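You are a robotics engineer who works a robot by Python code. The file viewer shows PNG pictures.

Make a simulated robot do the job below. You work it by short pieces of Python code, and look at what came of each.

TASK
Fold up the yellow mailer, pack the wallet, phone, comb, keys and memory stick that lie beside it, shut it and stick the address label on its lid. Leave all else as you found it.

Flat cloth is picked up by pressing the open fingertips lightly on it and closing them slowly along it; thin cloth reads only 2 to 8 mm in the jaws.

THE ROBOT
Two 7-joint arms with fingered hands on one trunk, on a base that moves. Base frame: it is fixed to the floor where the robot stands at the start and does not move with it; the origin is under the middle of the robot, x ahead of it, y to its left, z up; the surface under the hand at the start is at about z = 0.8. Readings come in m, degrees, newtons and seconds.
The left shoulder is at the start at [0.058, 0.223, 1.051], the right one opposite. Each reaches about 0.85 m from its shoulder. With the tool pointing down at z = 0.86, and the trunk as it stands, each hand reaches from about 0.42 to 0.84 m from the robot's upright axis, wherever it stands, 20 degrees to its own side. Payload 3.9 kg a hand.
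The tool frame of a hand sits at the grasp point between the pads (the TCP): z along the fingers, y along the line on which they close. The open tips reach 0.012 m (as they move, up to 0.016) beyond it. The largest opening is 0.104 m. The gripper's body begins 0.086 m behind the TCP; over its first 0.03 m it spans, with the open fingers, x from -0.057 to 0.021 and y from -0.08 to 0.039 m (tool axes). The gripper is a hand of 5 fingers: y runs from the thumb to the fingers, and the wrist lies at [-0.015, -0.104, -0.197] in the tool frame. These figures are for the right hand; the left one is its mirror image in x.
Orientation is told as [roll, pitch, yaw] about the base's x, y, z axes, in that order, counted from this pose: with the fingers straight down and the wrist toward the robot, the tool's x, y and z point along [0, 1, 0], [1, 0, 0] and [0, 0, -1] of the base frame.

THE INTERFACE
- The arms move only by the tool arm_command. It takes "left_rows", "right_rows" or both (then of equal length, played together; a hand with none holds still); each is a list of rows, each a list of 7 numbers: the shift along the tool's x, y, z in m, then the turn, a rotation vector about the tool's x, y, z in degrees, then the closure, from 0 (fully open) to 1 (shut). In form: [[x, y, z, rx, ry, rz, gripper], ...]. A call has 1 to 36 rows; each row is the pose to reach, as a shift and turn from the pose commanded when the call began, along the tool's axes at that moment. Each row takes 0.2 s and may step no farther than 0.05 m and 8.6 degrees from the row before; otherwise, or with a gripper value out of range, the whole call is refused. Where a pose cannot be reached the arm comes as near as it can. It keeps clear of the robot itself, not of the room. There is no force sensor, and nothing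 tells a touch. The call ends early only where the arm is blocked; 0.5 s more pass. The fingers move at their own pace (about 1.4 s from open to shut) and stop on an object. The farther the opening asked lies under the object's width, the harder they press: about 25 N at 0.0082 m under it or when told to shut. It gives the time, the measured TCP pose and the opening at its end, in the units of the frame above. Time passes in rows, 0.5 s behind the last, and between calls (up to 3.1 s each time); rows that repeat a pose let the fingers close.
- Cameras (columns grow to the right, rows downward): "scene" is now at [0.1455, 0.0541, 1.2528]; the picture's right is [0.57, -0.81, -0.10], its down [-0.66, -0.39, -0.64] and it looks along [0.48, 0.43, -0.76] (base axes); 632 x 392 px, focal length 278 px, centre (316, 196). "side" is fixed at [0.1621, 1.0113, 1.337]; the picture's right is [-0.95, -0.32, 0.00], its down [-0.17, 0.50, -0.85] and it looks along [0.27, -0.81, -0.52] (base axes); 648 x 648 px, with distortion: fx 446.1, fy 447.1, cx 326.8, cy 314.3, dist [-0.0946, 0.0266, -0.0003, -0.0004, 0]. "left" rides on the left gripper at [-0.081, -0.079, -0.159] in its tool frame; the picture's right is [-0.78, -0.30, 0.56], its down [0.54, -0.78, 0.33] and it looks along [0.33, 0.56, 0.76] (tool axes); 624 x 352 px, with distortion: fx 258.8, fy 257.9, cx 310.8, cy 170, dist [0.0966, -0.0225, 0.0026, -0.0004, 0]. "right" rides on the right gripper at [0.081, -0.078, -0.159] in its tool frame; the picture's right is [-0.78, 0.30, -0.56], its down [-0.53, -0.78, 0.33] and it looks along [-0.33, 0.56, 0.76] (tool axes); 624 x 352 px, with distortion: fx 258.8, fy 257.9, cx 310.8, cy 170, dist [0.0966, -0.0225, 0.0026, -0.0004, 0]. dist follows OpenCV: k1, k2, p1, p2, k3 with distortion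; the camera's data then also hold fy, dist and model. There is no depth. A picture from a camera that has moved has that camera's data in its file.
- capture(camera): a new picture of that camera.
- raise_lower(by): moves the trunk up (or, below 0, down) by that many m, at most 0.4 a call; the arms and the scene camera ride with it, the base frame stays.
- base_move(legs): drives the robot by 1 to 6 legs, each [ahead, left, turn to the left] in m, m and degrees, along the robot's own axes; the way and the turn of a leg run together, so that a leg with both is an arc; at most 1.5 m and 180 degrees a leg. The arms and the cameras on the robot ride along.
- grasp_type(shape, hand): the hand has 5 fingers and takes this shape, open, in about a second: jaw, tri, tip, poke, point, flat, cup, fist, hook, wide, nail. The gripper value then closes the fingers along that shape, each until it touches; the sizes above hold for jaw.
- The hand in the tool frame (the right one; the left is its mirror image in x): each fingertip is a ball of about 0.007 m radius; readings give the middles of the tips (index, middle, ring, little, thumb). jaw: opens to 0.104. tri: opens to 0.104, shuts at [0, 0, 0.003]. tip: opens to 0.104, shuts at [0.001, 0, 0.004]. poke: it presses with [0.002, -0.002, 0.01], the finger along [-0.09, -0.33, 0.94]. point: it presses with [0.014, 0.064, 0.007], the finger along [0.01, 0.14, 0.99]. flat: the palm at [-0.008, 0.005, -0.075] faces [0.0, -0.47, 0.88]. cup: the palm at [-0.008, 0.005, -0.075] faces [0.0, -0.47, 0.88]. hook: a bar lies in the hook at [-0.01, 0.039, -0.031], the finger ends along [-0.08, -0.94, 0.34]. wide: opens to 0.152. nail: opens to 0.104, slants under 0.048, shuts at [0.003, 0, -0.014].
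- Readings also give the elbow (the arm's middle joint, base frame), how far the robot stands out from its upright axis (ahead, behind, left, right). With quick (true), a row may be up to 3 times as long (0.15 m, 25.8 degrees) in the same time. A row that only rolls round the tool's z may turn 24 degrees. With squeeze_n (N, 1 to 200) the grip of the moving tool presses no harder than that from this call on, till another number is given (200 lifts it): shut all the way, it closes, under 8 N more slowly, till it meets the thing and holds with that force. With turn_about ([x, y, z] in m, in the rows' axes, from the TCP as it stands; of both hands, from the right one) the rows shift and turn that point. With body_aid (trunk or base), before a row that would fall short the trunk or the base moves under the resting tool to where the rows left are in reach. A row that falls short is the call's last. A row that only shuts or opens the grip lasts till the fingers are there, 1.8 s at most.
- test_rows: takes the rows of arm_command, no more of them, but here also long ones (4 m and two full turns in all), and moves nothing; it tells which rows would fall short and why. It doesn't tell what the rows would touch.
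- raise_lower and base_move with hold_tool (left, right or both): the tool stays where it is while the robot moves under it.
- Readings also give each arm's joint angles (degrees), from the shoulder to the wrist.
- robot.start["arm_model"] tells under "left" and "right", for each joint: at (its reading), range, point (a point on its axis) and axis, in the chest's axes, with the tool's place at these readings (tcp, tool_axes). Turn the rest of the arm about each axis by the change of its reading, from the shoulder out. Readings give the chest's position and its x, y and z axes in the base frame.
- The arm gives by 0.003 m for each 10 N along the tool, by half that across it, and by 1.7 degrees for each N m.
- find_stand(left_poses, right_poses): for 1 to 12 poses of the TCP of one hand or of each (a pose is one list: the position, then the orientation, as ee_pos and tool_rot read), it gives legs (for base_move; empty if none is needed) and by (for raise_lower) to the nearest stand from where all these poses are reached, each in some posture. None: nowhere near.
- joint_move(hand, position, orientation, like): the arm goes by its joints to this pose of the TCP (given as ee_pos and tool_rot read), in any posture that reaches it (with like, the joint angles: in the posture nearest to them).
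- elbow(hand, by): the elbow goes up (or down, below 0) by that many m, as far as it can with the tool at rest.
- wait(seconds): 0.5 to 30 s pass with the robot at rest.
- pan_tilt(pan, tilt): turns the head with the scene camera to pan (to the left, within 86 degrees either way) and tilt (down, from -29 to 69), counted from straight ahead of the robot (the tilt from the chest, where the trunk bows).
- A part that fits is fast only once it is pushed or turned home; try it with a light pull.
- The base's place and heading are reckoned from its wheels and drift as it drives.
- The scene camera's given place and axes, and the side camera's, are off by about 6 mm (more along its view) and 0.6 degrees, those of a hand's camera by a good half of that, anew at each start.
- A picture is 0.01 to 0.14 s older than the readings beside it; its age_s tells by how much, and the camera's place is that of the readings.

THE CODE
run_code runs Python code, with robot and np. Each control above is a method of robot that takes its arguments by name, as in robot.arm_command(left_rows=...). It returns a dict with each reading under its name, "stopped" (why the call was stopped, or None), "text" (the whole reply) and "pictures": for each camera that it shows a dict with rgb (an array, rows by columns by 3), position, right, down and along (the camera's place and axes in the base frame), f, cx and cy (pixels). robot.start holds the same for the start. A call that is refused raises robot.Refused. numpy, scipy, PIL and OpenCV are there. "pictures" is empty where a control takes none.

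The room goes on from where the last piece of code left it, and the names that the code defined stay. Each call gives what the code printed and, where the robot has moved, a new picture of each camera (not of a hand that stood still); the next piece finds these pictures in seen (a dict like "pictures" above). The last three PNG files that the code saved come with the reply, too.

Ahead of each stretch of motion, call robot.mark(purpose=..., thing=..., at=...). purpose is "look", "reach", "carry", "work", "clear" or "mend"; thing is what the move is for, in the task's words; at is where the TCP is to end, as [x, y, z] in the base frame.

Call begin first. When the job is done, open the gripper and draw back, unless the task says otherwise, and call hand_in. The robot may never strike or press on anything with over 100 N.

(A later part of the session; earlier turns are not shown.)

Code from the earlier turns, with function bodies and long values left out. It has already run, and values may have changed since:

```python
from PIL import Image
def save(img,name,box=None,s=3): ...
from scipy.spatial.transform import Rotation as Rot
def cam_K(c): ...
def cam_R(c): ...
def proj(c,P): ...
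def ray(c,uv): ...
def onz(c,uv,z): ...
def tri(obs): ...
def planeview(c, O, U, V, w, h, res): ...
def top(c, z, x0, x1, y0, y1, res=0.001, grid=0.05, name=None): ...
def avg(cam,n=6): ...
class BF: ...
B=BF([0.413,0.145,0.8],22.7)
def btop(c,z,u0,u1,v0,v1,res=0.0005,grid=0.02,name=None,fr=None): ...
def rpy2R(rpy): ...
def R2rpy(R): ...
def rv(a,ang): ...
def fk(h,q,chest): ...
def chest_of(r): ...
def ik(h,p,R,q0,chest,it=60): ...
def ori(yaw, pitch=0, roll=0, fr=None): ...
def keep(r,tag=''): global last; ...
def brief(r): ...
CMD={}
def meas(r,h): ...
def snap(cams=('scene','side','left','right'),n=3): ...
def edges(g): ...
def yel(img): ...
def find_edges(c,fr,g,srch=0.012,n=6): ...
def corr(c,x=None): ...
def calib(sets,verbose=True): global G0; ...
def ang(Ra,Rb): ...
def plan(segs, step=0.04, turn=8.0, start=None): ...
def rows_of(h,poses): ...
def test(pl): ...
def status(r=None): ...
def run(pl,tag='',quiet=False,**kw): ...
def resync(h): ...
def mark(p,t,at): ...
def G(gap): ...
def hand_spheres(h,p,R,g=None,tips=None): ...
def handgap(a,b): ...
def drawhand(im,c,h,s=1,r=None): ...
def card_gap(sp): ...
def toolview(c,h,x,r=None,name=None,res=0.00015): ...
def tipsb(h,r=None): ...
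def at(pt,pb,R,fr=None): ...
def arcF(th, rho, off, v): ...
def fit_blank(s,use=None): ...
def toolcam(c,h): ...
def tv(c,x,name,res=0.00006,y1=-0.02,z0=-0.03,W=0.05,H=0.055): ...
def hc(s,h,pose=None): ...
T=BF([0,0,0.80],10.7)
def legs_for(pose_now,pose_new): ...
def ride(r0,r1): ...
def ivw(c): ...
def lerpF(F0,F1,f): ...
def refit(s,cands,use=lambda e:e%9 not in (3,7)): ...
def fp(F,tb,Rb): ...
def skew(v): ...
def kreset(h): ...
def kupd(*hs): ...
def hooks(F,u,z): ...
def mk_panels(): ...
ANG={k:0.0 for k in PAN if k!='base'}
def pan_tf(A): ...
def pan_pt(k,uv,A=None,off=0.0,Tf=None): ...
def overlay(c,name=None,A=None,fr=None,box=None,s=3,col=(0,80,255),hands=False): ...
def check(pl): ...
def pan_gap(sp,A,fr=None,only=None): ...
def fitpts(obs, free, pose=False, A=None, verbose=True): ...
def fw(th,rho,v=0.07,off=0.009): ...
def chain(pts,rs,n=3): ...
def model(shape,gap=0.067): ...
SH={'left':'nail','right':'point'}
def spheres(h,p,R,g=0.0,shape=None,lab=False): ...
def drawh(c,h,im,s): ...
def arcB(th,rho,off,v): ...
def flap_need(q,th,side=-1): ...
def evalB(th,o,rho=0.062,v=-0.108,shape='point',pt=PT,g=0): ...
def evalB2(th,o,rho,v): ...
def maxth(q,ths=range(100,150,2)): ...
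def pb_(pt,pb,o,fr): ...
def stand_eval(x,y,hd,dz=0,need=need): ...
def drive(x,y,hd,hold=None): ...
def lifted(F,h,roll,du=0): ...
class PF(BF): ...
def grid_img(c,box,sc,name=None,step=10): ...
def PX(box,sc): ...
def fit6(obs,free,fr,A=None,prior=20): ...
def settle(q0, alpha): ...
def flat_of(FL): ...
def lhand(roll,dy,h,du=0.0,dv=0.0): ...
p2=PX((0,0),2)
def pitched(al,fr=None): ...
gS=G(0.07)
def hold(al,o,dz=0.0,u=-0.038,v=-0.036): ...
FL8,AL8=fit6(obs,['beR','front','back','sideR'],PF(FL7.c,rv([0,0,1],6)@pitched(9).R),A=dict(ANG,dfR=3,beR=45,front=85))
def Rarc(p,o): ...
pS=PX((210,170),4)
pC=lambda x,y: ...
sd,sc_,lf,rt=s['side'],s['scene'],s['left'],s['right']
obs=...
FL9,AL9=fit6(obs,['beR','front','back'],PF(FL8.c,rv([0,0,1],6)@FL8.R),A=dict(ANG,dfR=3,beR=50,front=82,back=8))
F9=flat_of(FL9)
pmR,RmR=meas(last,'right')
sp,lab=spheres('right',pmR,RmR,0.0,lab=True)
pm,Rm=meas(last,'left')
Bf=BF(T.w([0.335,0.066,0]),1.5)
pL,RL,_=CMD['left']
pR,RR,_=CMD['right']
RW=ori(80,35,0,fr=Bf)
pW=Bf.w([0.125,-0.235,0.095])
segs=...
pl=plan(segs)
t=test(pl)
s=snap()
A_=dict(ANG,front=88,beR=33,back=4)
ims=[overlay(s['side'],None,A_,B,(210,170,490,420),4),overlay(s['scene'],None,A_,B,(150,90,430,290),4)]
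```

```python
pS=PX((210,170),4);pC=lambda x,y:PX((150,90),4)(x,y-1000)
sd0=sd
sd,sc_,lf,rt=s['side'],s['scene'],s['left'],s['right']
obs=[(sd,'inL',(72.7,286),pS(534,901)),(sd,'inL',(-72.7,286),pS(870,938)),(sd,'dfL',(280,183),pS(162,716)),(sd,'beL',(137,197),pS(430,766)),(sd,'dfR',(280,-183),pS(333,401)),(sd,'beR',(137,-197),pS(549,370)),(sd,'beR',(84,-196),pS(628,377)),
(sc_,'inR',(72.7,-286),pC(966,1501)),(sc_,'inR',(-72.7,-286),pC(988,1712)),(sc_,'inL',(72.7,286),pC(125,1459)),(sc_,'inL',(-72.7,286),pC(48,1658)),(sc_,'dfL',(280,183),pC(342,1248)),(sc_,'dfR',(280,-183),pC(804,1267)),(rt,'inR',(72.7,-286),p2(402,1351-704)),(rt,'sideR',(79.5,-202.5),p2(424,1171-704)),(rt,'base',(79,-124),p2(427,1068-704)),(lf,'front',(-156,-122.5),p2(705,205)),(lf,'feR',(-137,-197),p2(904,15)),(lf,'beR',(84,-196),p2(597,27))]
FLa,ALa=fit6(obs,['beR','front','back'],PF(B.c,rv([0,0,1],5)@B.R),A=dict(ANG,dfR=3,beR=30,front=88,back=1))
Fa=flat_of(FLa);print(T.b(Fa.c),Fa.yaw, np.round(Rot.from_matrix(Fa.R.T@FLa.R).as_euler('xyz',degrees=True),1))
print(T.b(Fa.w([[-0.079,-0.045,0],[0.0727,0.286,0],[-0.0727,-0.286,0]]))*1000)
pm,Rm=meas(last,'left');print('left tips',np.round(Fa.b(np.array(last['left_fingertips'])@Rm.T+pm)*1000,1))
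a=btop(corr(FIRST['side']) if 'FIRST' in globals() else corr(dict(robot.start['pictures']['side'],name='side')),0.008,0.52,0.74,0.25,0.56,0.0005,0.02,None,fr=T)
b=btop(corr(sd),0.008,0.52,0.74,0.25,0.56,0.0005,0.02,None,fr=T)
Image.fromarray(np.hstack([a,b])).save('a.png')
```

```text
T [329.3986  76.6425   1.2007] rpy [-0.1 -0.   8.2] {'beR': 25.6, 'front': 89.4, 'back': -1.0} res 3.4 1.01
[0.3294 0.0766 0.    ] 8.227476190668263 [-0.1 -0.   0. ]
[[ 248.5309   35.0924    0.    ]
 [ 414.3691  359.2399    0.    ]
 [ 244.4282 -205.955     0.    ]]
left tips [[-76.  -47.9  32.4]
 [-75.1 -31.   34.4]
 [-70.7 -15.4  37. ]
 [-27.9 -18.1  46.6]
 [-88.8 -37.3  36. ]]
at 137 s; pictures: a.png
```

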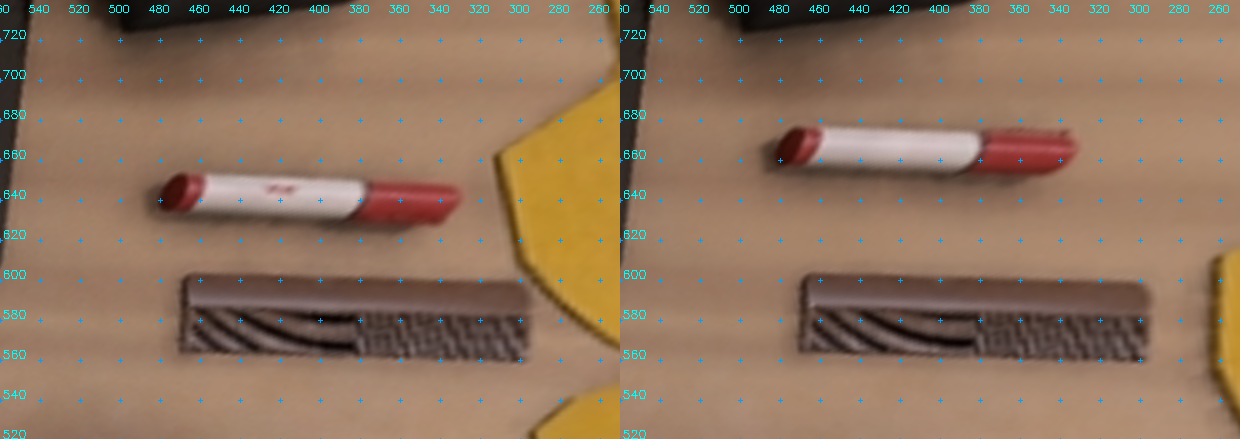

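```python
Bg=BF(T.w([0.334,0.066,0]),1.0);B.set(Bg.c,Bg.yaw)
ANG.update(front=89.4,beR=25.6,dfR=2,back=0)
MJ1=np.array([0.011,0.0565,0.004])
for pitch in (-3,-7,-11):
  for uf in (-0.024,-0.03,-0.036):
    R=ori(-6,pitch,0);p=B.w([uf,-0.045,0.0105])-R@MJ1;q=spheres('left',p,R,G(0.1))
    d=[pan_gap(q,dict(ANG,front=f),only=['front'])['front'][0] for f in (80,90,98)]
    th=[t for t in range(110,150) if min(v[0] for v in pan_gap(q,dict(ANG,back=t),only=['back','lid','tuck']).values())<=0][0]
    print(pitch,uf,d,th,np.round(B.b(p)*1000))
def earpt(th,be,rho,d): return pan_pt('beR',(79+rho,-122-d),dict(ANG,back=th,beR=be))
for pitch in (40,46,52):
  for gap in (0.024,0.034):
    for be in (30,36):
        R=ori(86,pitch,0);p=B.w(earpt(0,be,36,52));q,lab=spheres('right',p,R,G(gap),lab=True)
        print(pitch,gap,be,'low %.0f'%((q[:,2]-q[:,3]).min()*1000-800.5),lab[np.argmin(q[:,2]-q[:,3])],pan_gap(q,ANG,only=['beR','dfR','sideR','inR']))
```

```text
-3 -0.024 [7, 13, 8] 133 [-81. -50.  17.]
-3 -0.03 [12, 10, 6] 134 [-87. -50.  17.]
-3 -0.036 [14, 7, 4] 136 [-93. -50.  17.]
-7 -0.024 [7, 16, 13] 129 [-80. -50.  21.]
-7 -0.03 [12, 15, 10] 130 [-86. -50.  21.]
-7 -0.036 [16, 12, 7] 132 [-92. -50.  21.]
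-11 -0.024 [8, 15, 18] 125 [-80. -50.  25.]
-11 -0.03 [12, 19, 15] 127 [-86. -50.  25.]
-11 -0.036 [16, 17, 11] 128 [-92. -50.  25.]
40 0.024 30 low 4 thumb {'beR': (6, 95), 'dfR': (38, 75), 'sideR': (27, 98), 'inR': (34, 96)}
40 0.024 36 low 8 thumb {'beR': (0, 98), 'dfR': (41, 75), 'sideR': (29, 98), 'inR': (36, 96)}
40 0.034 30 low 1 thumb {'beR': (9, 95), 'dfR': (39, 75), 'sideR': (26, 98), 'inR': (32, 96)}
40 0.034 36 low 5 thumb {'beR': (4, 95), 'dfR': (42, 75), 'sideR': (27, 98), 'inR': (34, 96)}
46 0.024 30 low 2 thumb {'beR': (6, 98), 'dfR': (39, 75), 'sideR': (27, 97), 'inR': (32, 95)}
46 0.024 36 low 7 thumb {'beR': (1, 98), 'dfR': (42, 75), 'sideR': (28, 98), 'inR': (35, 95)}
46 0.034 30 low -1 thumb {'beR': (11, 95), 'dfR': (41, 75), 'sideR': (26, 97), 'inR': (31, 95)}
46 0.034 36 low 3 thumb {'beR': (6, 98), 'dfR': (44, 75), 'sideR': (27, 98), 'inR': (33, 96)}
52 0.024 30 low 1 thumb {'beR': (7, 98), 'dfR': (41, 75), 'sideR': (26, 96), 'inR': (31, 95)}
52 0.024 36 low 6 thumb {'beR': (1, 98), 'dfR': (44, 75), 'sideR': (28, 96), 'inR': (33, 95)}
52 0.034 30 low -3 thumb {'beR': (12, 98), 'dfR': (43, 75), 'sideR': (25, 96), 'inR': (29, 95)}
52 0.034 36 low 2 thumb {'beR': (6, 98), 'dfR': (46, 75), 'sideR': (26, 96), 'inR': (32, 95)}
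at 137 s; pictures: none, as the robot has not moved
```

```python
RH=ori(-8,-7,0);gH=G(0.1)
def holdp(dz,u=-0.030,v=-0.045,R=None): 
    R=RH if R is None else R
    return (B.w([u,v,0.0105+dz])-R@MJ1,R,gH)
kupd('right')
Rp=ori(86,42,0);pg=B.w(earpt(0,32,42,52));pre=pg+B.R@[0,-0.05,0.02]
pL,RL,_=CMD['left']
Rturn=ori(-25.5,-3,0)
pturn=B.w([-0.0825,-0.039,0.0365])
segs=[dict(left=(pturn,Rturn,1.0),n=3),dict(left=(pturn+B.R@[-0.002,-0.001,0],Rturn,G(0.045)),right=(pre+[0,0,0.02],Rp,G(0.06)),n=3),
      dict(left=holdp(0.008),right=(pre,Rp,G(0.03)),n=5),dict(left=holdp(-0.002),n=2)]
pl=plan(segs);t=test(pl);check(pl)
print([pan_gap(spheres('left',*x),ANG,only=['front'])['front'][0] for x in pl['left']])
assert 'short' not in t['text']
mark('reach','back wall of the yellow mailer',pre)
run(pl,squeeze_n=200)
s=snap()
refit(s,[B,BF(B.c,B.yaw+3),BF(B.c,B.yaw-3)])
ims=[overlay(s['side'],None,ANG,B,(210,170,490,420),4),overlay(s['scene'],None,ANG,B,(150,90,430,290),4)]
Image.fromarray(np.vstack(ims)).save('a.png')
Image.fromarray(np.vstack([overlay(s[k],None,ANG,B,None,2) for k in ['left','right']])).save('c.png')
print(last['left_fingertips'])
```

```text
TEST 13 every row is in reach
left fingertips at the last pose, as now bent (base frame): [[0.237, 0.072, 0.815], [0.233, 0.089, 0.818], [0.233, 0.105, 0.82], [0.276, 0.115, 0.827], [0.222, 0.078, 0.819]]
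right fingertips at the last pose, as now bent (base frame): [[0.437, -0.04, 0.886], [0.454, -0.042, 0.882], [0.47, -0.048, 0.882], [0.484, -0.061, 0.893], [0.437, -0.126, 0.809]]
min hand gap 0.183 at row 10
[-6, -7, -8, -2, 4, 10, 16, 22, 24, 23, 22, 18, 14]
t 140.9 rows 13
  left box [-87.1 -49.   21.1] err mm [-0.5 -0.8  1.7] rot err 0.5 gap 0.0975 q [16.6, 18.1, -57.8, 116.9, 5.9, -84.6, 37.1]
  right box [ 121.4 -215.2   50.5] err mm [0.4 0.9 2.2] rot err 0.1 gap 0.0288 q [14.5, 36.0, -14.8, 70.7, 120.8, -66.8, -96.2]
shift [-1.627  -0.5027  0.    ] -1.2441493797798429 n 110 rms 2.068240811148544
shift [-0.2215 -0.3473  0.    ] -0.1517587186423312 n 112 rms 2.1790438898921134
shift [-0.0201 -0.0074  0.    ] 0.0012873974640297825 n 112 rms 2.1919456420663113
T [0.332  0.0655 0.    ] -0.3946207009581442
[[-0.0063, 0.0571, 0.0033], [0.0115, 0.0577, 0.0032], [0.0274, 0.0574, 0.0007], [0.0421, 0.0546, -0.018], [0.0, -0.0582, 0.0015]]
at 141 s; pictures: scene, right, left, side, a.png, c.png
```

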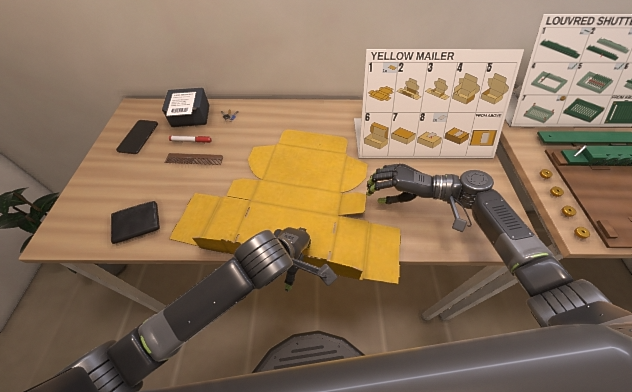

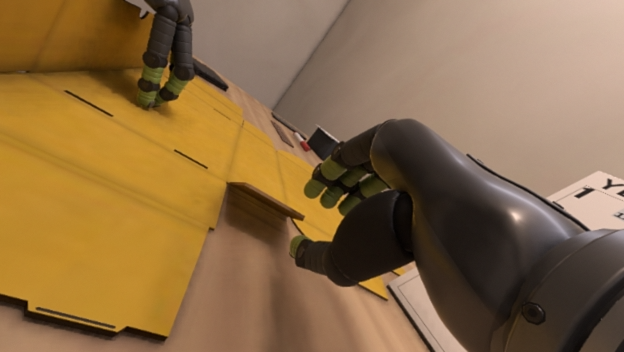

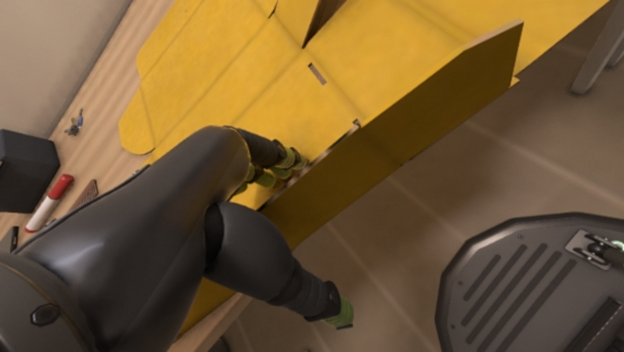

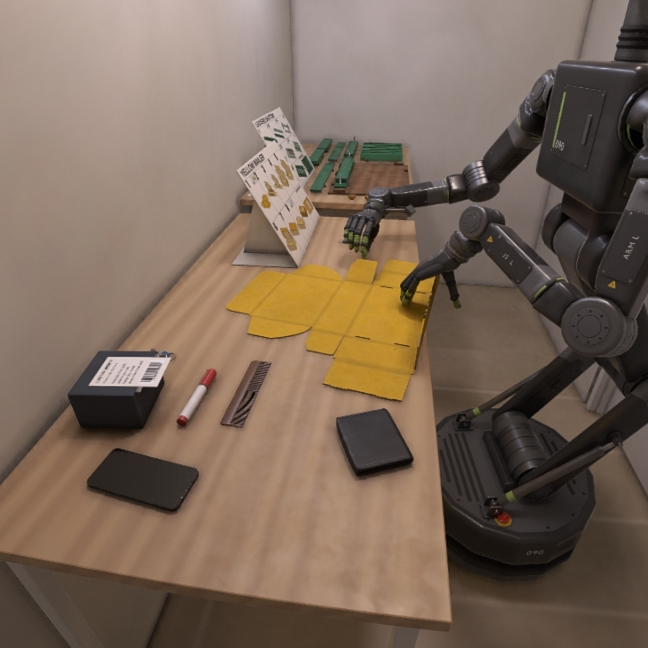

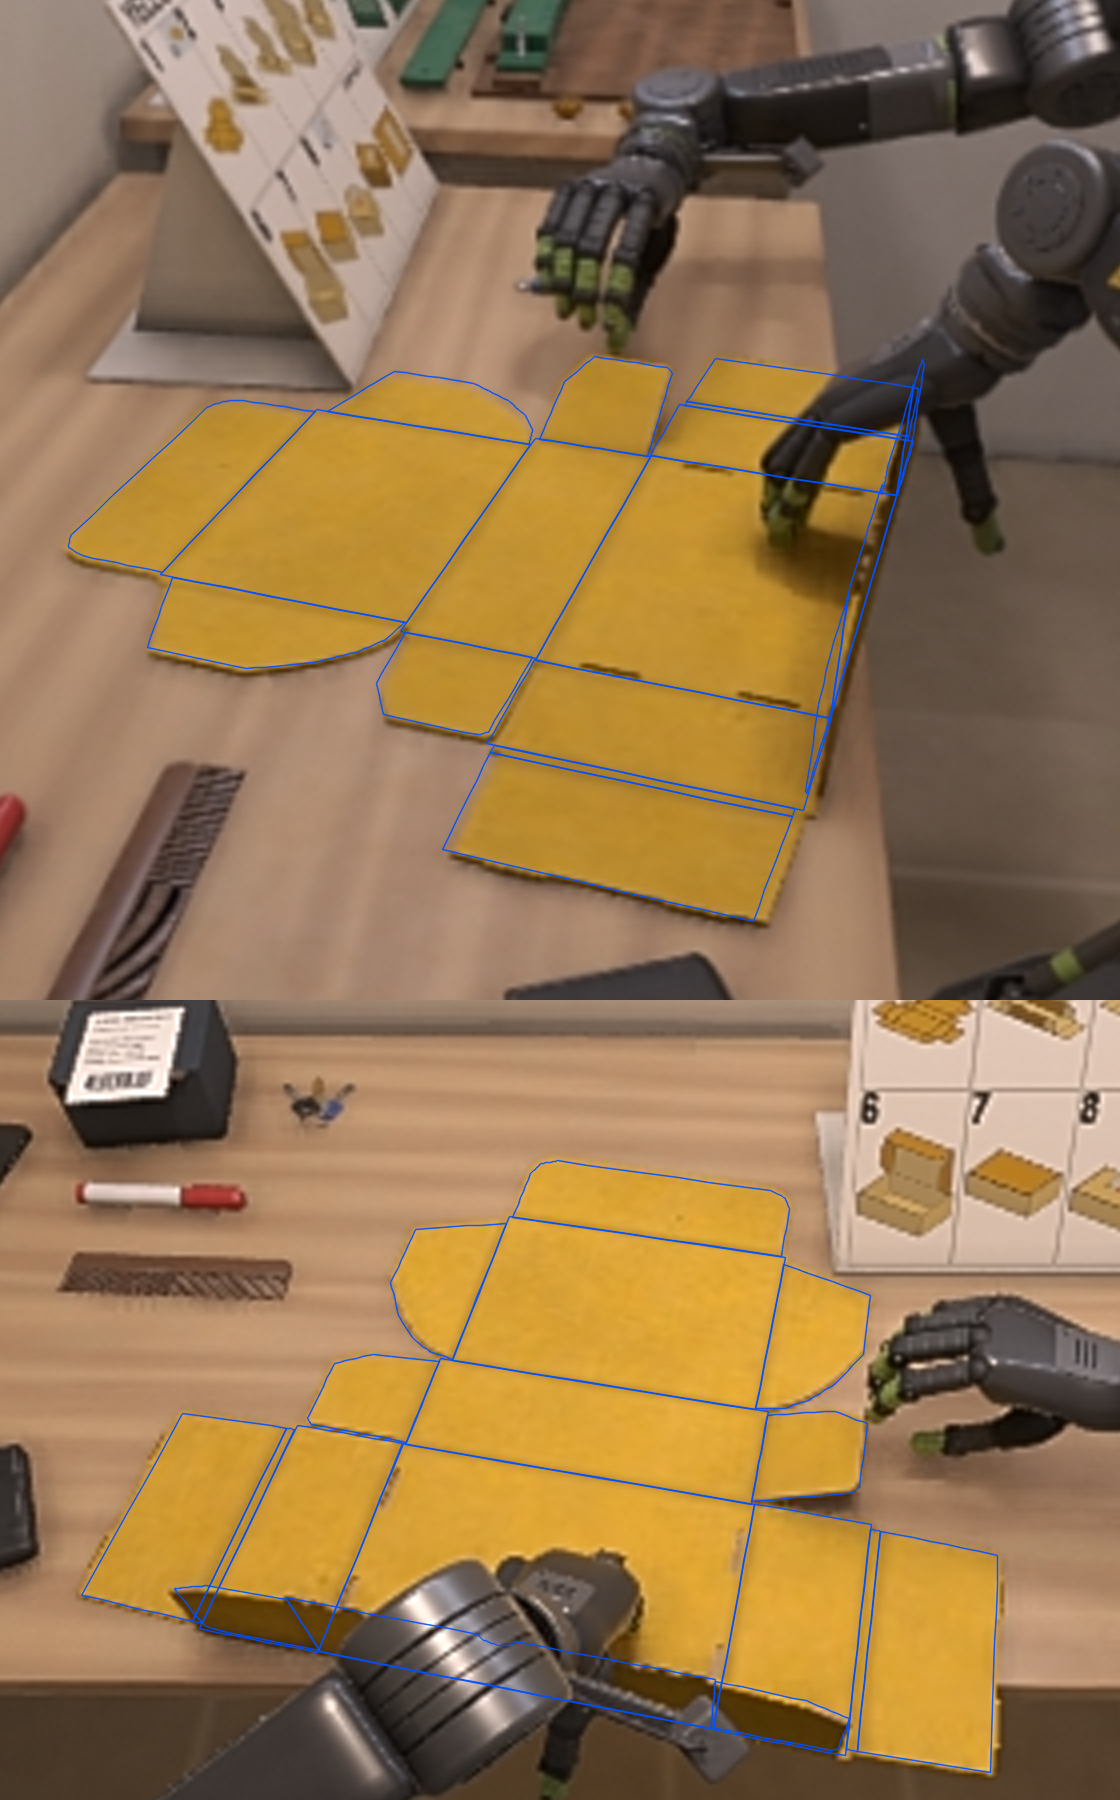

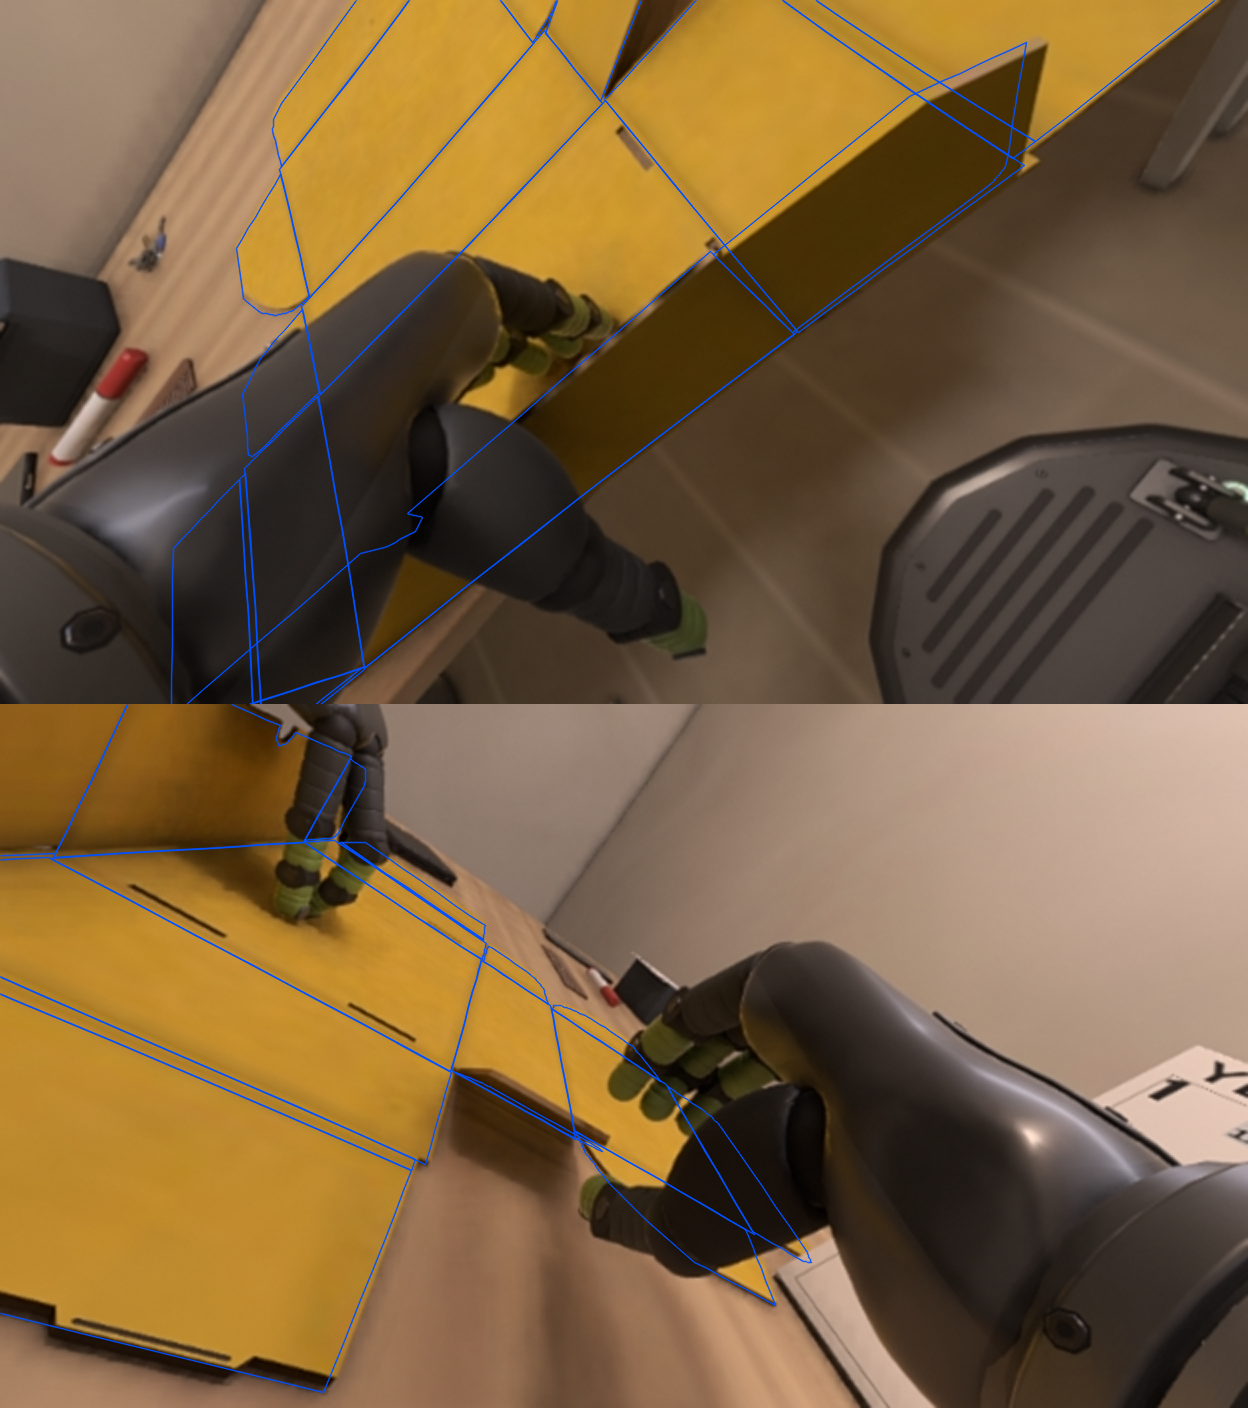

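```python
def earframe(th,be,sig,tilt=0.0,rho=42,d=52):
    A=dict(ANG,back=th,beR=be);Rk,tk=pan_tf(A)['beR'];n=Rk[:,2];e=Rk[:,1];w=Rk[:,0]
    z=np.cos(np.radians(sig))*e-np.sin(np.radians(sig))*w;R=np.c_[np.cross(n,z),n,z]@rv([1,0,0],tilt)
    return B.w(pan_pt('beR',(79+rho,-122-d),A)),B.R@R,A
p,R,A=earframe(0,32,0,16);print(ang(R,ori(90,42,0)),ang(earframe(0,32,0,-16)[1],ori(90,42,0)))
tl=16 if ang(R,ori(90,42,0))<5 else -16
way=[(0,32,0,1),(10,42,0,0.6),(25,44,4,0.5),(40,44,12,0.5),(55,44,24,0.5),(70,44,36,0.5),(84,44,48,0.5)]
segs=[]
for th,be,sig,k in way:
    p,R,A=earframe(th,be,sig,tl*k);q,lab=spheres('right',p,R,1.0,lab=True);lab=np.array(lab)
    g=pan_gap(q,A,only=['dfR','lid','sideR','inR','feR','base'])
    print(th,np.round(B.b(p)*1000),'low %.0f'%((q[:,2]-q[:,3]).min()*1000-800.5),lab[np.argmin(q[:,2]-q[:,3])],{k:(v[0],str(lab[v[1]])) for k,v in g.items()},'hands %.3f'%handgap(q,spheres('left',*CMD['left'])))
    segs.append(dict(right=(p,R,1.0)))
pl=plan(segs);t=test(pl)
```

```text
6.562404094148812e-15 32.0
0 [ 121. -166.   28.] low 13 thumb {'base': (50, 'index'), 'lid': (50, 'fing'), 'feR': (170, 'cam'), 'dfR': (32, 'fing'), 'sideR': (37, 'thumb'), 'inR': (45, 'thumb')} hands 0.155
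10 [ 114. -161.   42.] low 27 thumb {'base': (51, 'index'), 'lid': (50, 'fing'), 'feR': (153, 'cam'), 'dfR': (36, 'fing'), 'sideR': (41, 'thumb'), 'inR': (52, 'thumb')} hands 0.143
25 [ 102. -159.   51.] low 37 thumb {'base': (51, 'index'), 'lid': (48, 'fing'), 'feR': (143, 'index'), 'dfR': (35, 'fing'), 'sideR': (42, 'thumb'), 'inR': (53, 'thumb')} hands 0.127
40 [  88. -159.   55.] low 42 thumb {'base': (52, 'index'), 'lid': (44, 'fing'), 'feR': (121, 'index'), 'dfR': (33, 'fing'), 'sideR': (42, 'thumb'), 'inR': (54, 'thumb')} hands 0.113
55 [  74. -159.   56.] low 43 thumb {'base': (51, 'index'), 'lid': (39, 'fing'), 'feR': (101, 'index'), 'dfR': (29, 'fing'), 'sideR': (42, 'thumb'), 'inR': (55, 'thumb')} hands 0.100
70 [  59. -159.   53.] low 40 index {'base': (48, 'index'), 'lid': (35, 'fing'), 'feR': (80, 'index'), 'dfR': (24, 'fing'), 'sideR': (39, 'index'), 'inR': (56, 'thumb')} hands 0.087
84 [  47. -159.   46.] low 33 index {'base': (43, 'index'), 'lid': (28, 'fing'), 'feR': (60, 'index'), 'dfR': (18, 'fing'), 'sideR': (31, 'index'), 'inR': (53, 'thumb')} hands 0.075
TEST 14 every row is in reach
right fingertips at the last pose, as now bent (base frame): [[0.344, -0.017, 0.84], [0.354, -0.008, 0.85], [0.361, 0.0, 0.863], [0.363, 0.005, 0.882], [0.377, -0.048, 0.846]]
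at 141 s; pictures: scene, side
```

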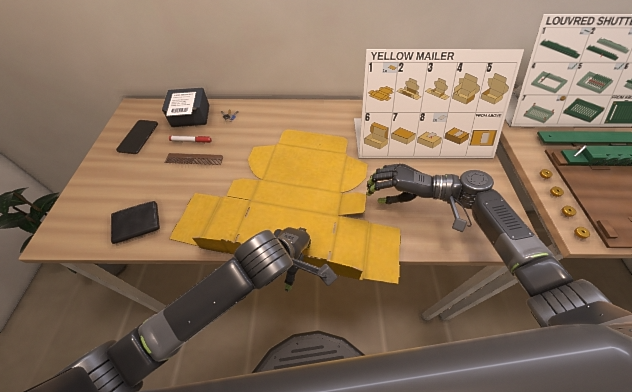

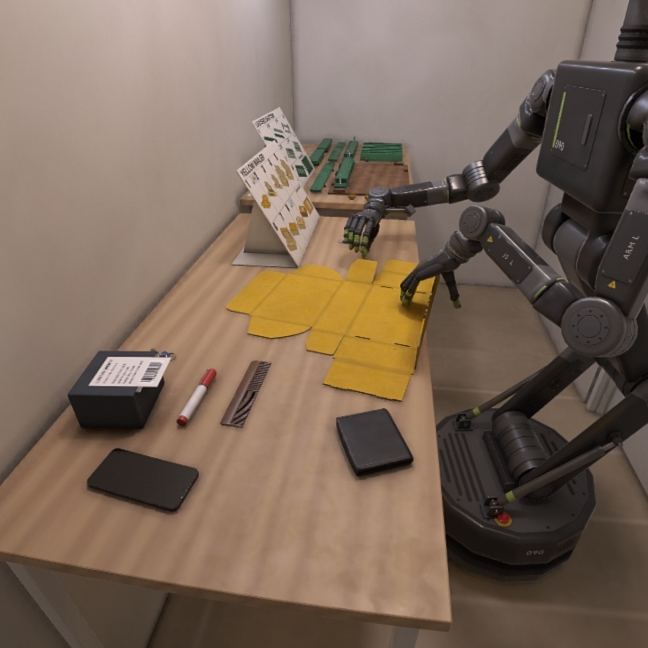

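```python
kupd('right')
pL,RL,_=CMD['left']
p0,R0_,_=earframe(0,32,0,tl,d=50)
def EF(th,be,sig,k): 
    p,R,_=earframe(th,be,sig,tl*k,d=50);return (p,R,1.0)
segs=[dict(right=(p0+B.R@[0,-0.034,0.002],R0_,G(0.028)),left=(pL+[0,0,-0.0055],RL,gH),n=2),dict(right=(p0,R0_,G(0.028)),n=3),dict(right=(p0+[0,0,0.001],R0_,1.0),n=4),
      dict(right=EF(10,42,0,0.6),n=2),dict(right=EF(25,44,0,0.5),n=2),dict(right=EF(40,44,3,0.5),n=2)]
pl=plan(segs);t=test(pl);check(pl);assert 'short' not in t['text']
print([pan_gap(spheres('right',*x),ANG,only=['beR'])['beR'][0] for x in pl['right'][:5]])
mark('work','back wall of the yellow mailer',pl['right'][-1][0])
run({'left':pl['left'][:2],'right':pl['right'][:2]},quiet=True) if False else None
run(pl,squeeze_n=16)
s=snap()
A_=dict(ANG,back=40,beR=44)
ims=[overlay(s['side'],None,A_,B,(210,170,490,420),4),overlay(s['scene'],None,A_,B,(150,70,430,290),4)]
Image.fromarray(np.vstack(ims)).save('a.png')
Image.fromarray(np.vstack([overlay(s[k],None,A_,B,None,2) for k in ['left','right']])).save('c.png')
print(last['left_fingertips'],last['right_fingertips'])
```

```text
TEST 15 every row is in reach
left fingertips at the last pose, as now bent (base frame): [[0.285, 0.065, 0.805], [0.288, 0.082, 0.804], [0.289, 0.098, 0.807], [0.291, 0.113, 0.826], [0.173, 0.085, 0.819]]
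right fingertips at the last pose, as now bent (base frame): [[0.39, -0.012, 0.858], [0.403, -0.011, 0.869], [0.414, -0.012, 0.882], [0.42, -0.017, 0.9], [0.412, -0.048, 0.842]]
min hand gap 0.110 at row 14
[9, 2, 7, 11, 5]
t 145.8 rows 15
  left box [-83.7 -50.2  19.7] err mm [-0.2 -0.8  5.8] rot err 1.6 gap 0.0963 q [16.3, 18.5, -58.0, 117.1, 5.3, -83.4, 37.1]
  right box [  90.2 -157.    55.9] err mm [1.4 1.  1.5] rot err 0.5 gap 0.0081 q [1.9, 33.6, -14.1, 93.9, 107.8, -49.3, -121.4]
[[-0.0063, 0.0571, 0.0033], [0.0115, 0.0549, 0.004], [0.0274, 0.0574, 0.0007], [0.0433, 0.0521, -0.0167], [0.0, -0.0582, 0.0015]] [[0.0049, 0.0108, 0.0025], [-0.0111, 0.0084, 0.0019], [-0.0272, 0.0078, -0.0009], [-0.0429, 0.0092, -0.0114], [-0.0003, -0.0038, 0.0017]]
at 146 s; pictures: scene, right, side, a.png, c.png
```

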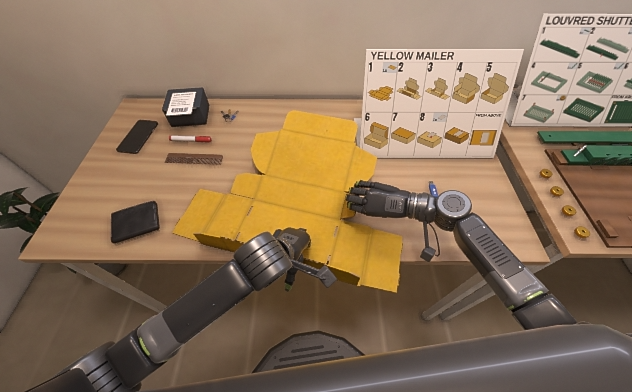

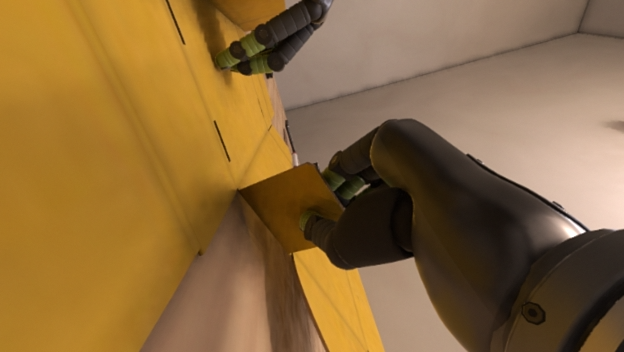

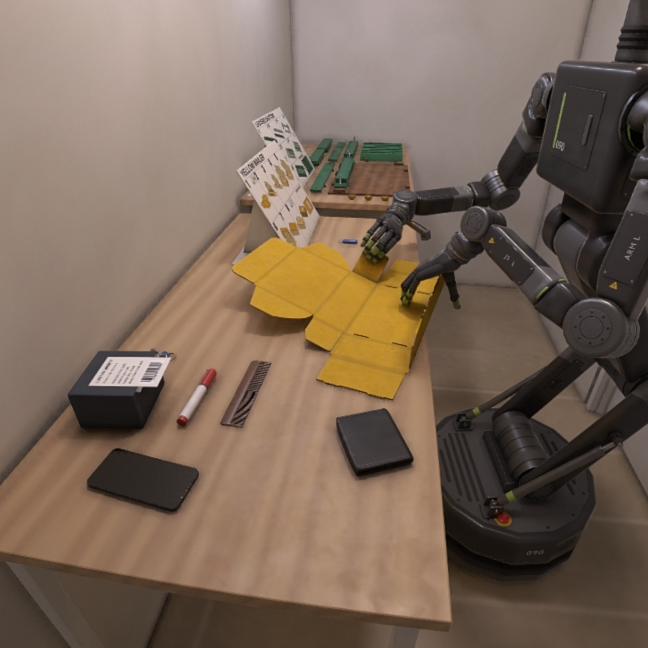

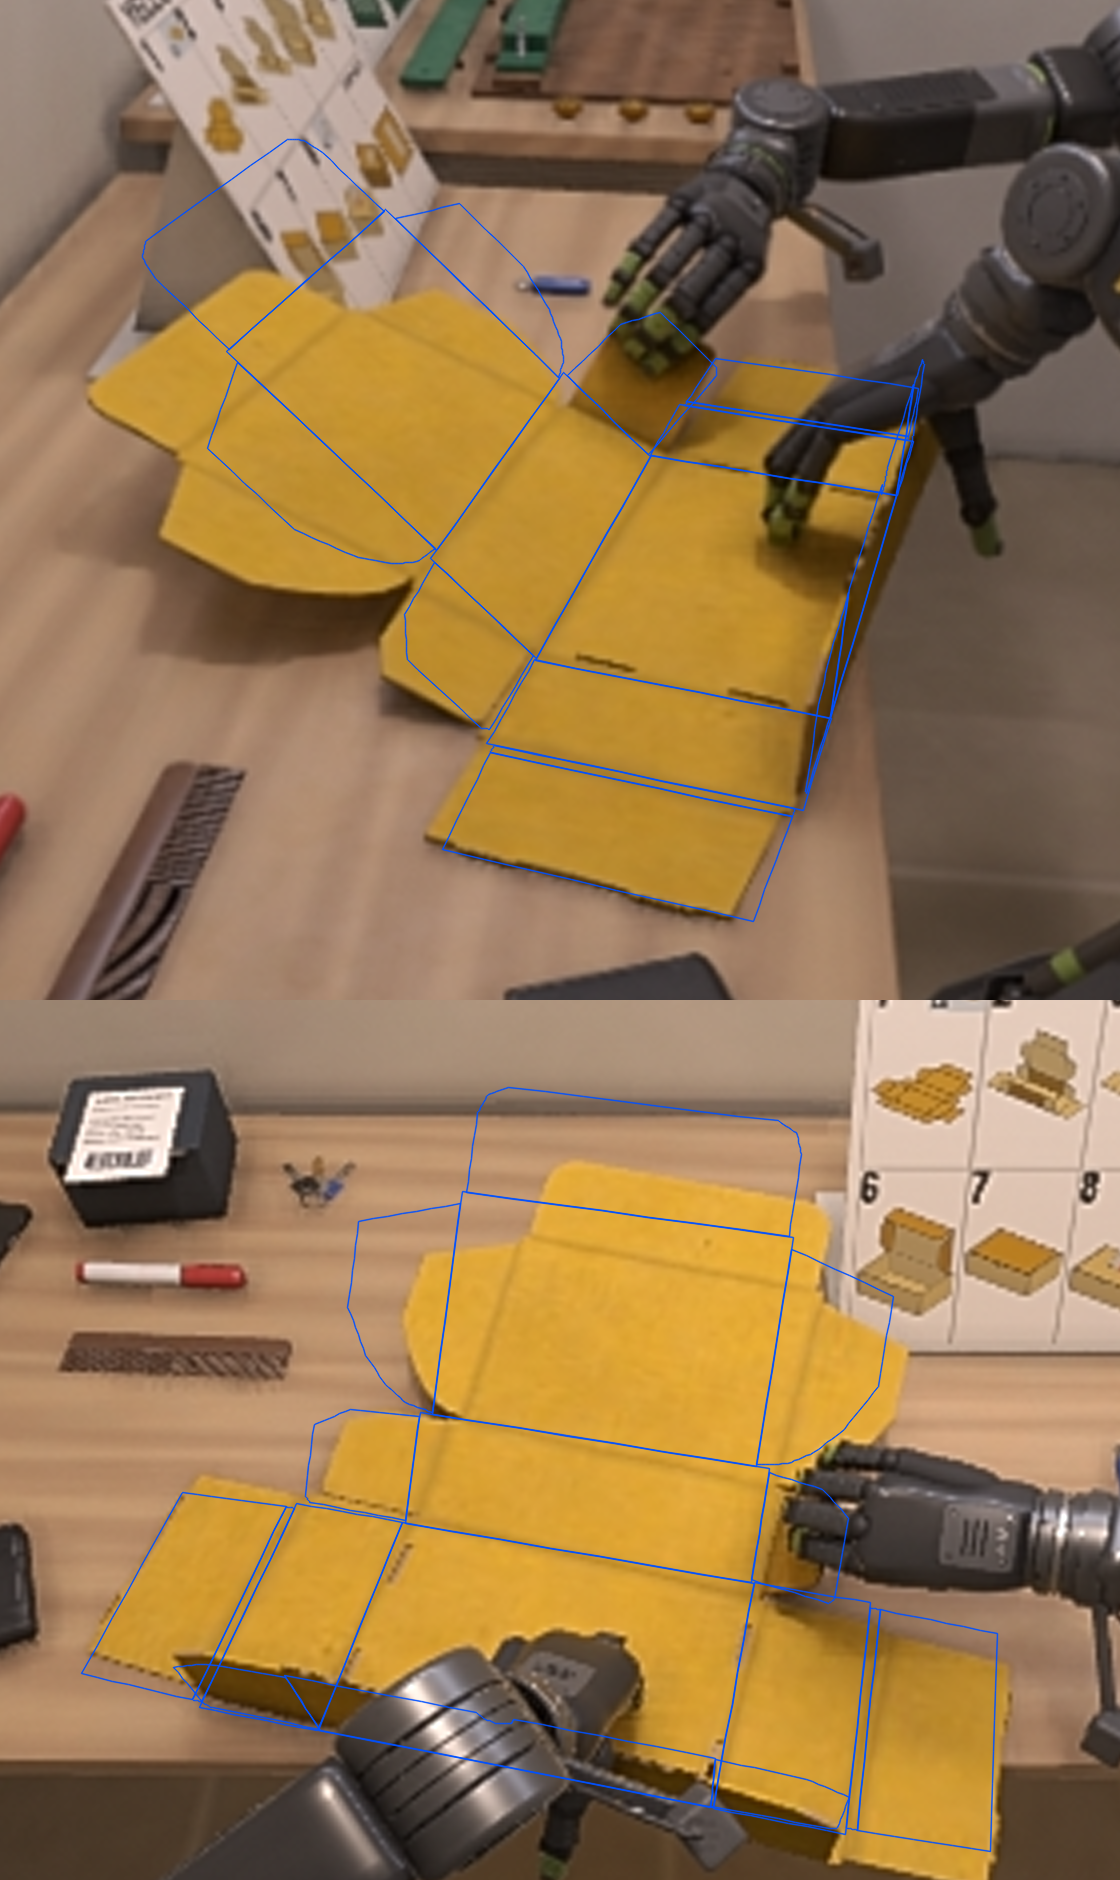

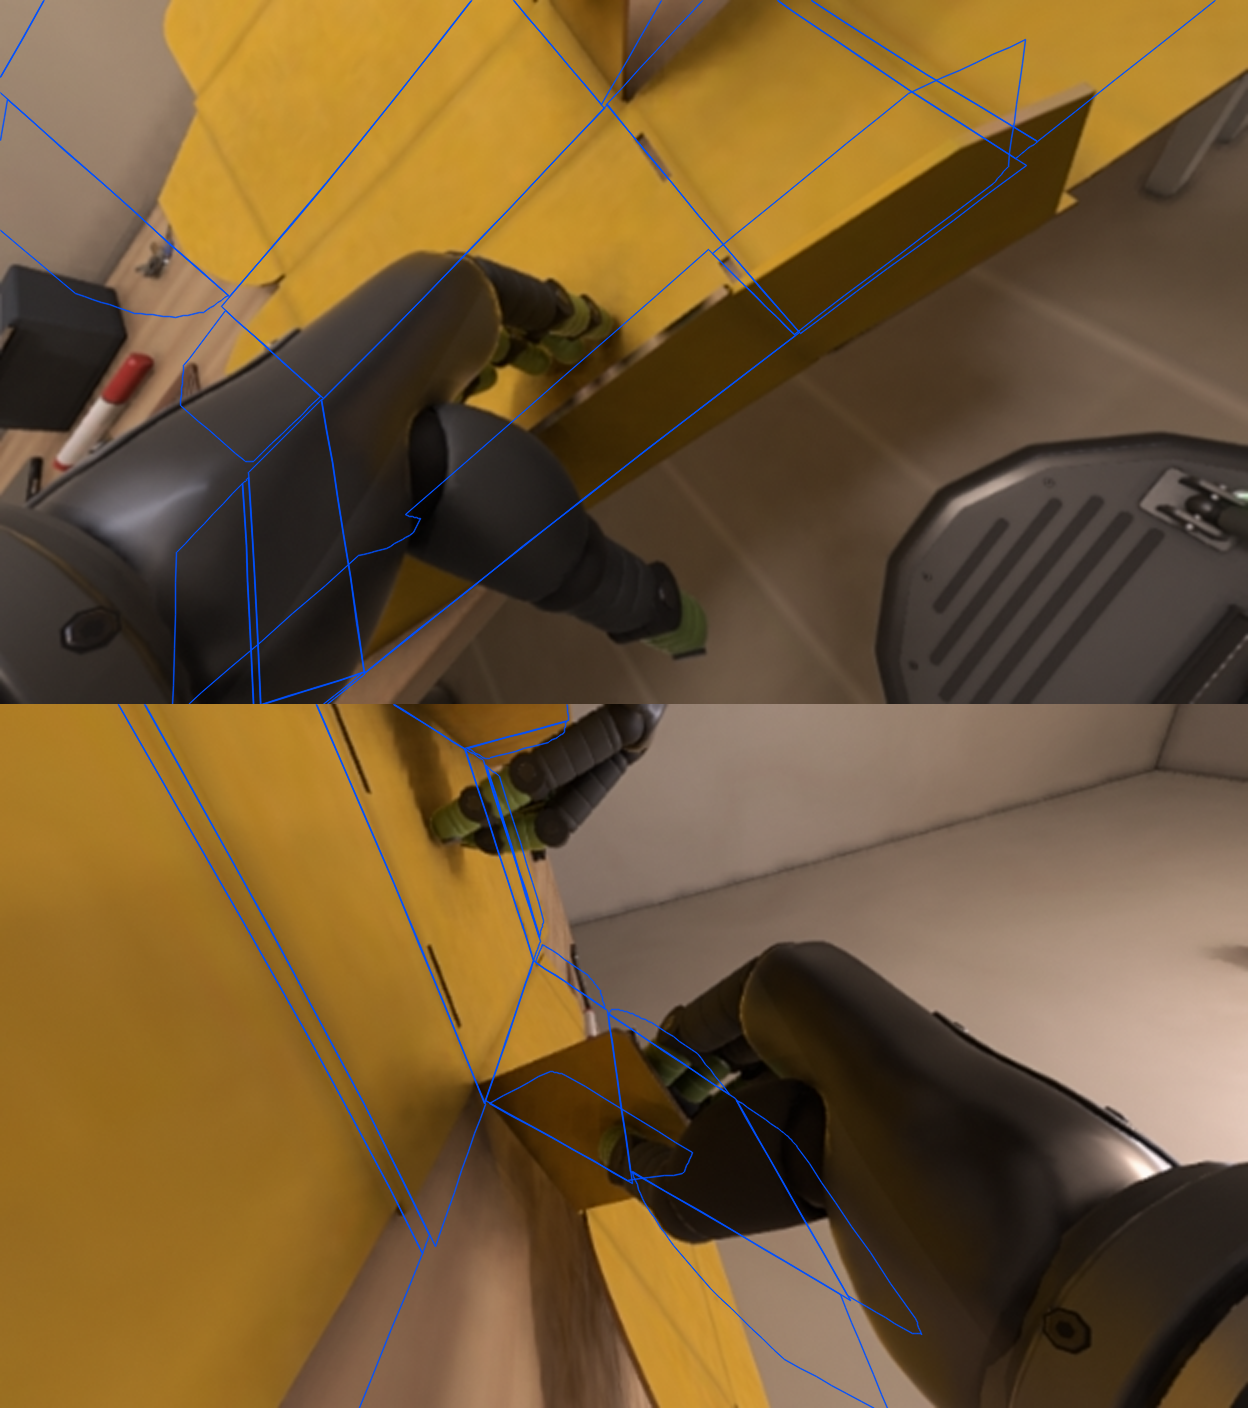

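```python
pS=PX((210,170),4);pC=lambda x,y:PX((150,70),4)(x,y-1000)
sd,sc_,lf,rt=s['side'],s['scene'],s['left'],s['right']
obs=[(sd,'inL',(72.7,286),pS(425,836)),(sd,'inL',(-72.7,286),pS(731,914)),(sd,'dfL',(280,183),pS(160,536)),(sd,'beL',(137,197),pS(381,672)),(sd,'dfR',(280,-183),pS(436,291)),
(sc_,'inR',(72.7,-286),pC(1009,1664)),(sc_,'inL',(72.7,286),pC(198,1475)),(sc_,'inL',(-72.7,286),pC(92,1653)),(sc_,'dfL',(280,183),pC(422,1254)),(sc_,'dfR',(280,-183),pC(907,1353)),(rt,'sideR',(79.5,-202.5),p2(403,1212-704)),(rt,'base',(79,-124),p2(476,1084-704)),(rt,'beR',(84,-196),p2(622,1029-704)),(rt,'back',(157,-122),p2(580,1212-704)),(lf,'front',(-156,-122.5),p2(729,287)),(lf,'feR',(-137,-197),p2(1094,88)),(lf,'base',(79,-124),p2(628,100))]
FLb,ALb=fit6(obs,['beR','front','back'],PF(B.c,rv([0,0,1],-4)@B.R),A=dict(ANG,beR=65,back=21))
Fb=flat_of(FLb);print(T.b(Fb.c),Fb.yaw, np.round(Rot.from_matrix(Fb.R.T@FLb.R).as_euler('xyz',degrees=True),1))
B.set(Fb.c,Fb.yaw)
pm,Rm=meas(last,'right');Rk,tk=pan_tf(ALb)['beR']
print('right tips on ear',np.round((FLb.b(np.array(last['right_fingertips'])@Rm.T+pm)-tk)@Rk*1000,1),np.round((FLb.b(pm)-tk)@Rk*1000,1))
print('hand axes in ear frame',np.round(Rk.T@FLb.R.T@Rm,2))
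pm,Rm=meas(last,'left');tl_=np.array(last['left_fingertips'])@Rm.T+pm;print('left tips',np.round(B.b(tl_)*1000,1),np.round(T.b(tl_)[:3,0]*1000))
Image.fromarray(np.vstack([overlay(s[k],None,ALb,FLb,None,2) for k in ['left','right']])).save('c.png')
```

```text
T [325.5023  63.8329   1.092 ] rpy [ 0.1 -0.  -3.9] {'beR': 64.2, 'front': 89.9, 'back': 17.7} res 2.9 1.17
[0.3255 0.0638 0.    ] -3.905588227134867 [ 0.1 -0.  -0. ]
right tips on ear [[ 113.7 -170.7    6.1]
 [ 129.2 -175.2    7.3]
 [ 143.8 -182.2    9.6]
 [ 155.8 -196.8   11.8]
 [ 122.5 -170.2   -6.7]] [ 120.8 -172.4   -3.6]
hand axes in ear frame [[-0.93 -0.28  0.22]
 [ 0.28 -0.19  0.94]
 [-0.22  0.94  0.25]]
left tips [[ -18.5  -61.5   11. ]
 [ -19.8  -43.6   10.6]
 [ -16.1  -27.9   13.7]
 [ -18.8  -11.9   31.6]
 [-132.6  -48.6   23.7]] [292. 295. 303.]
at 146 s; pictures: c.png
```

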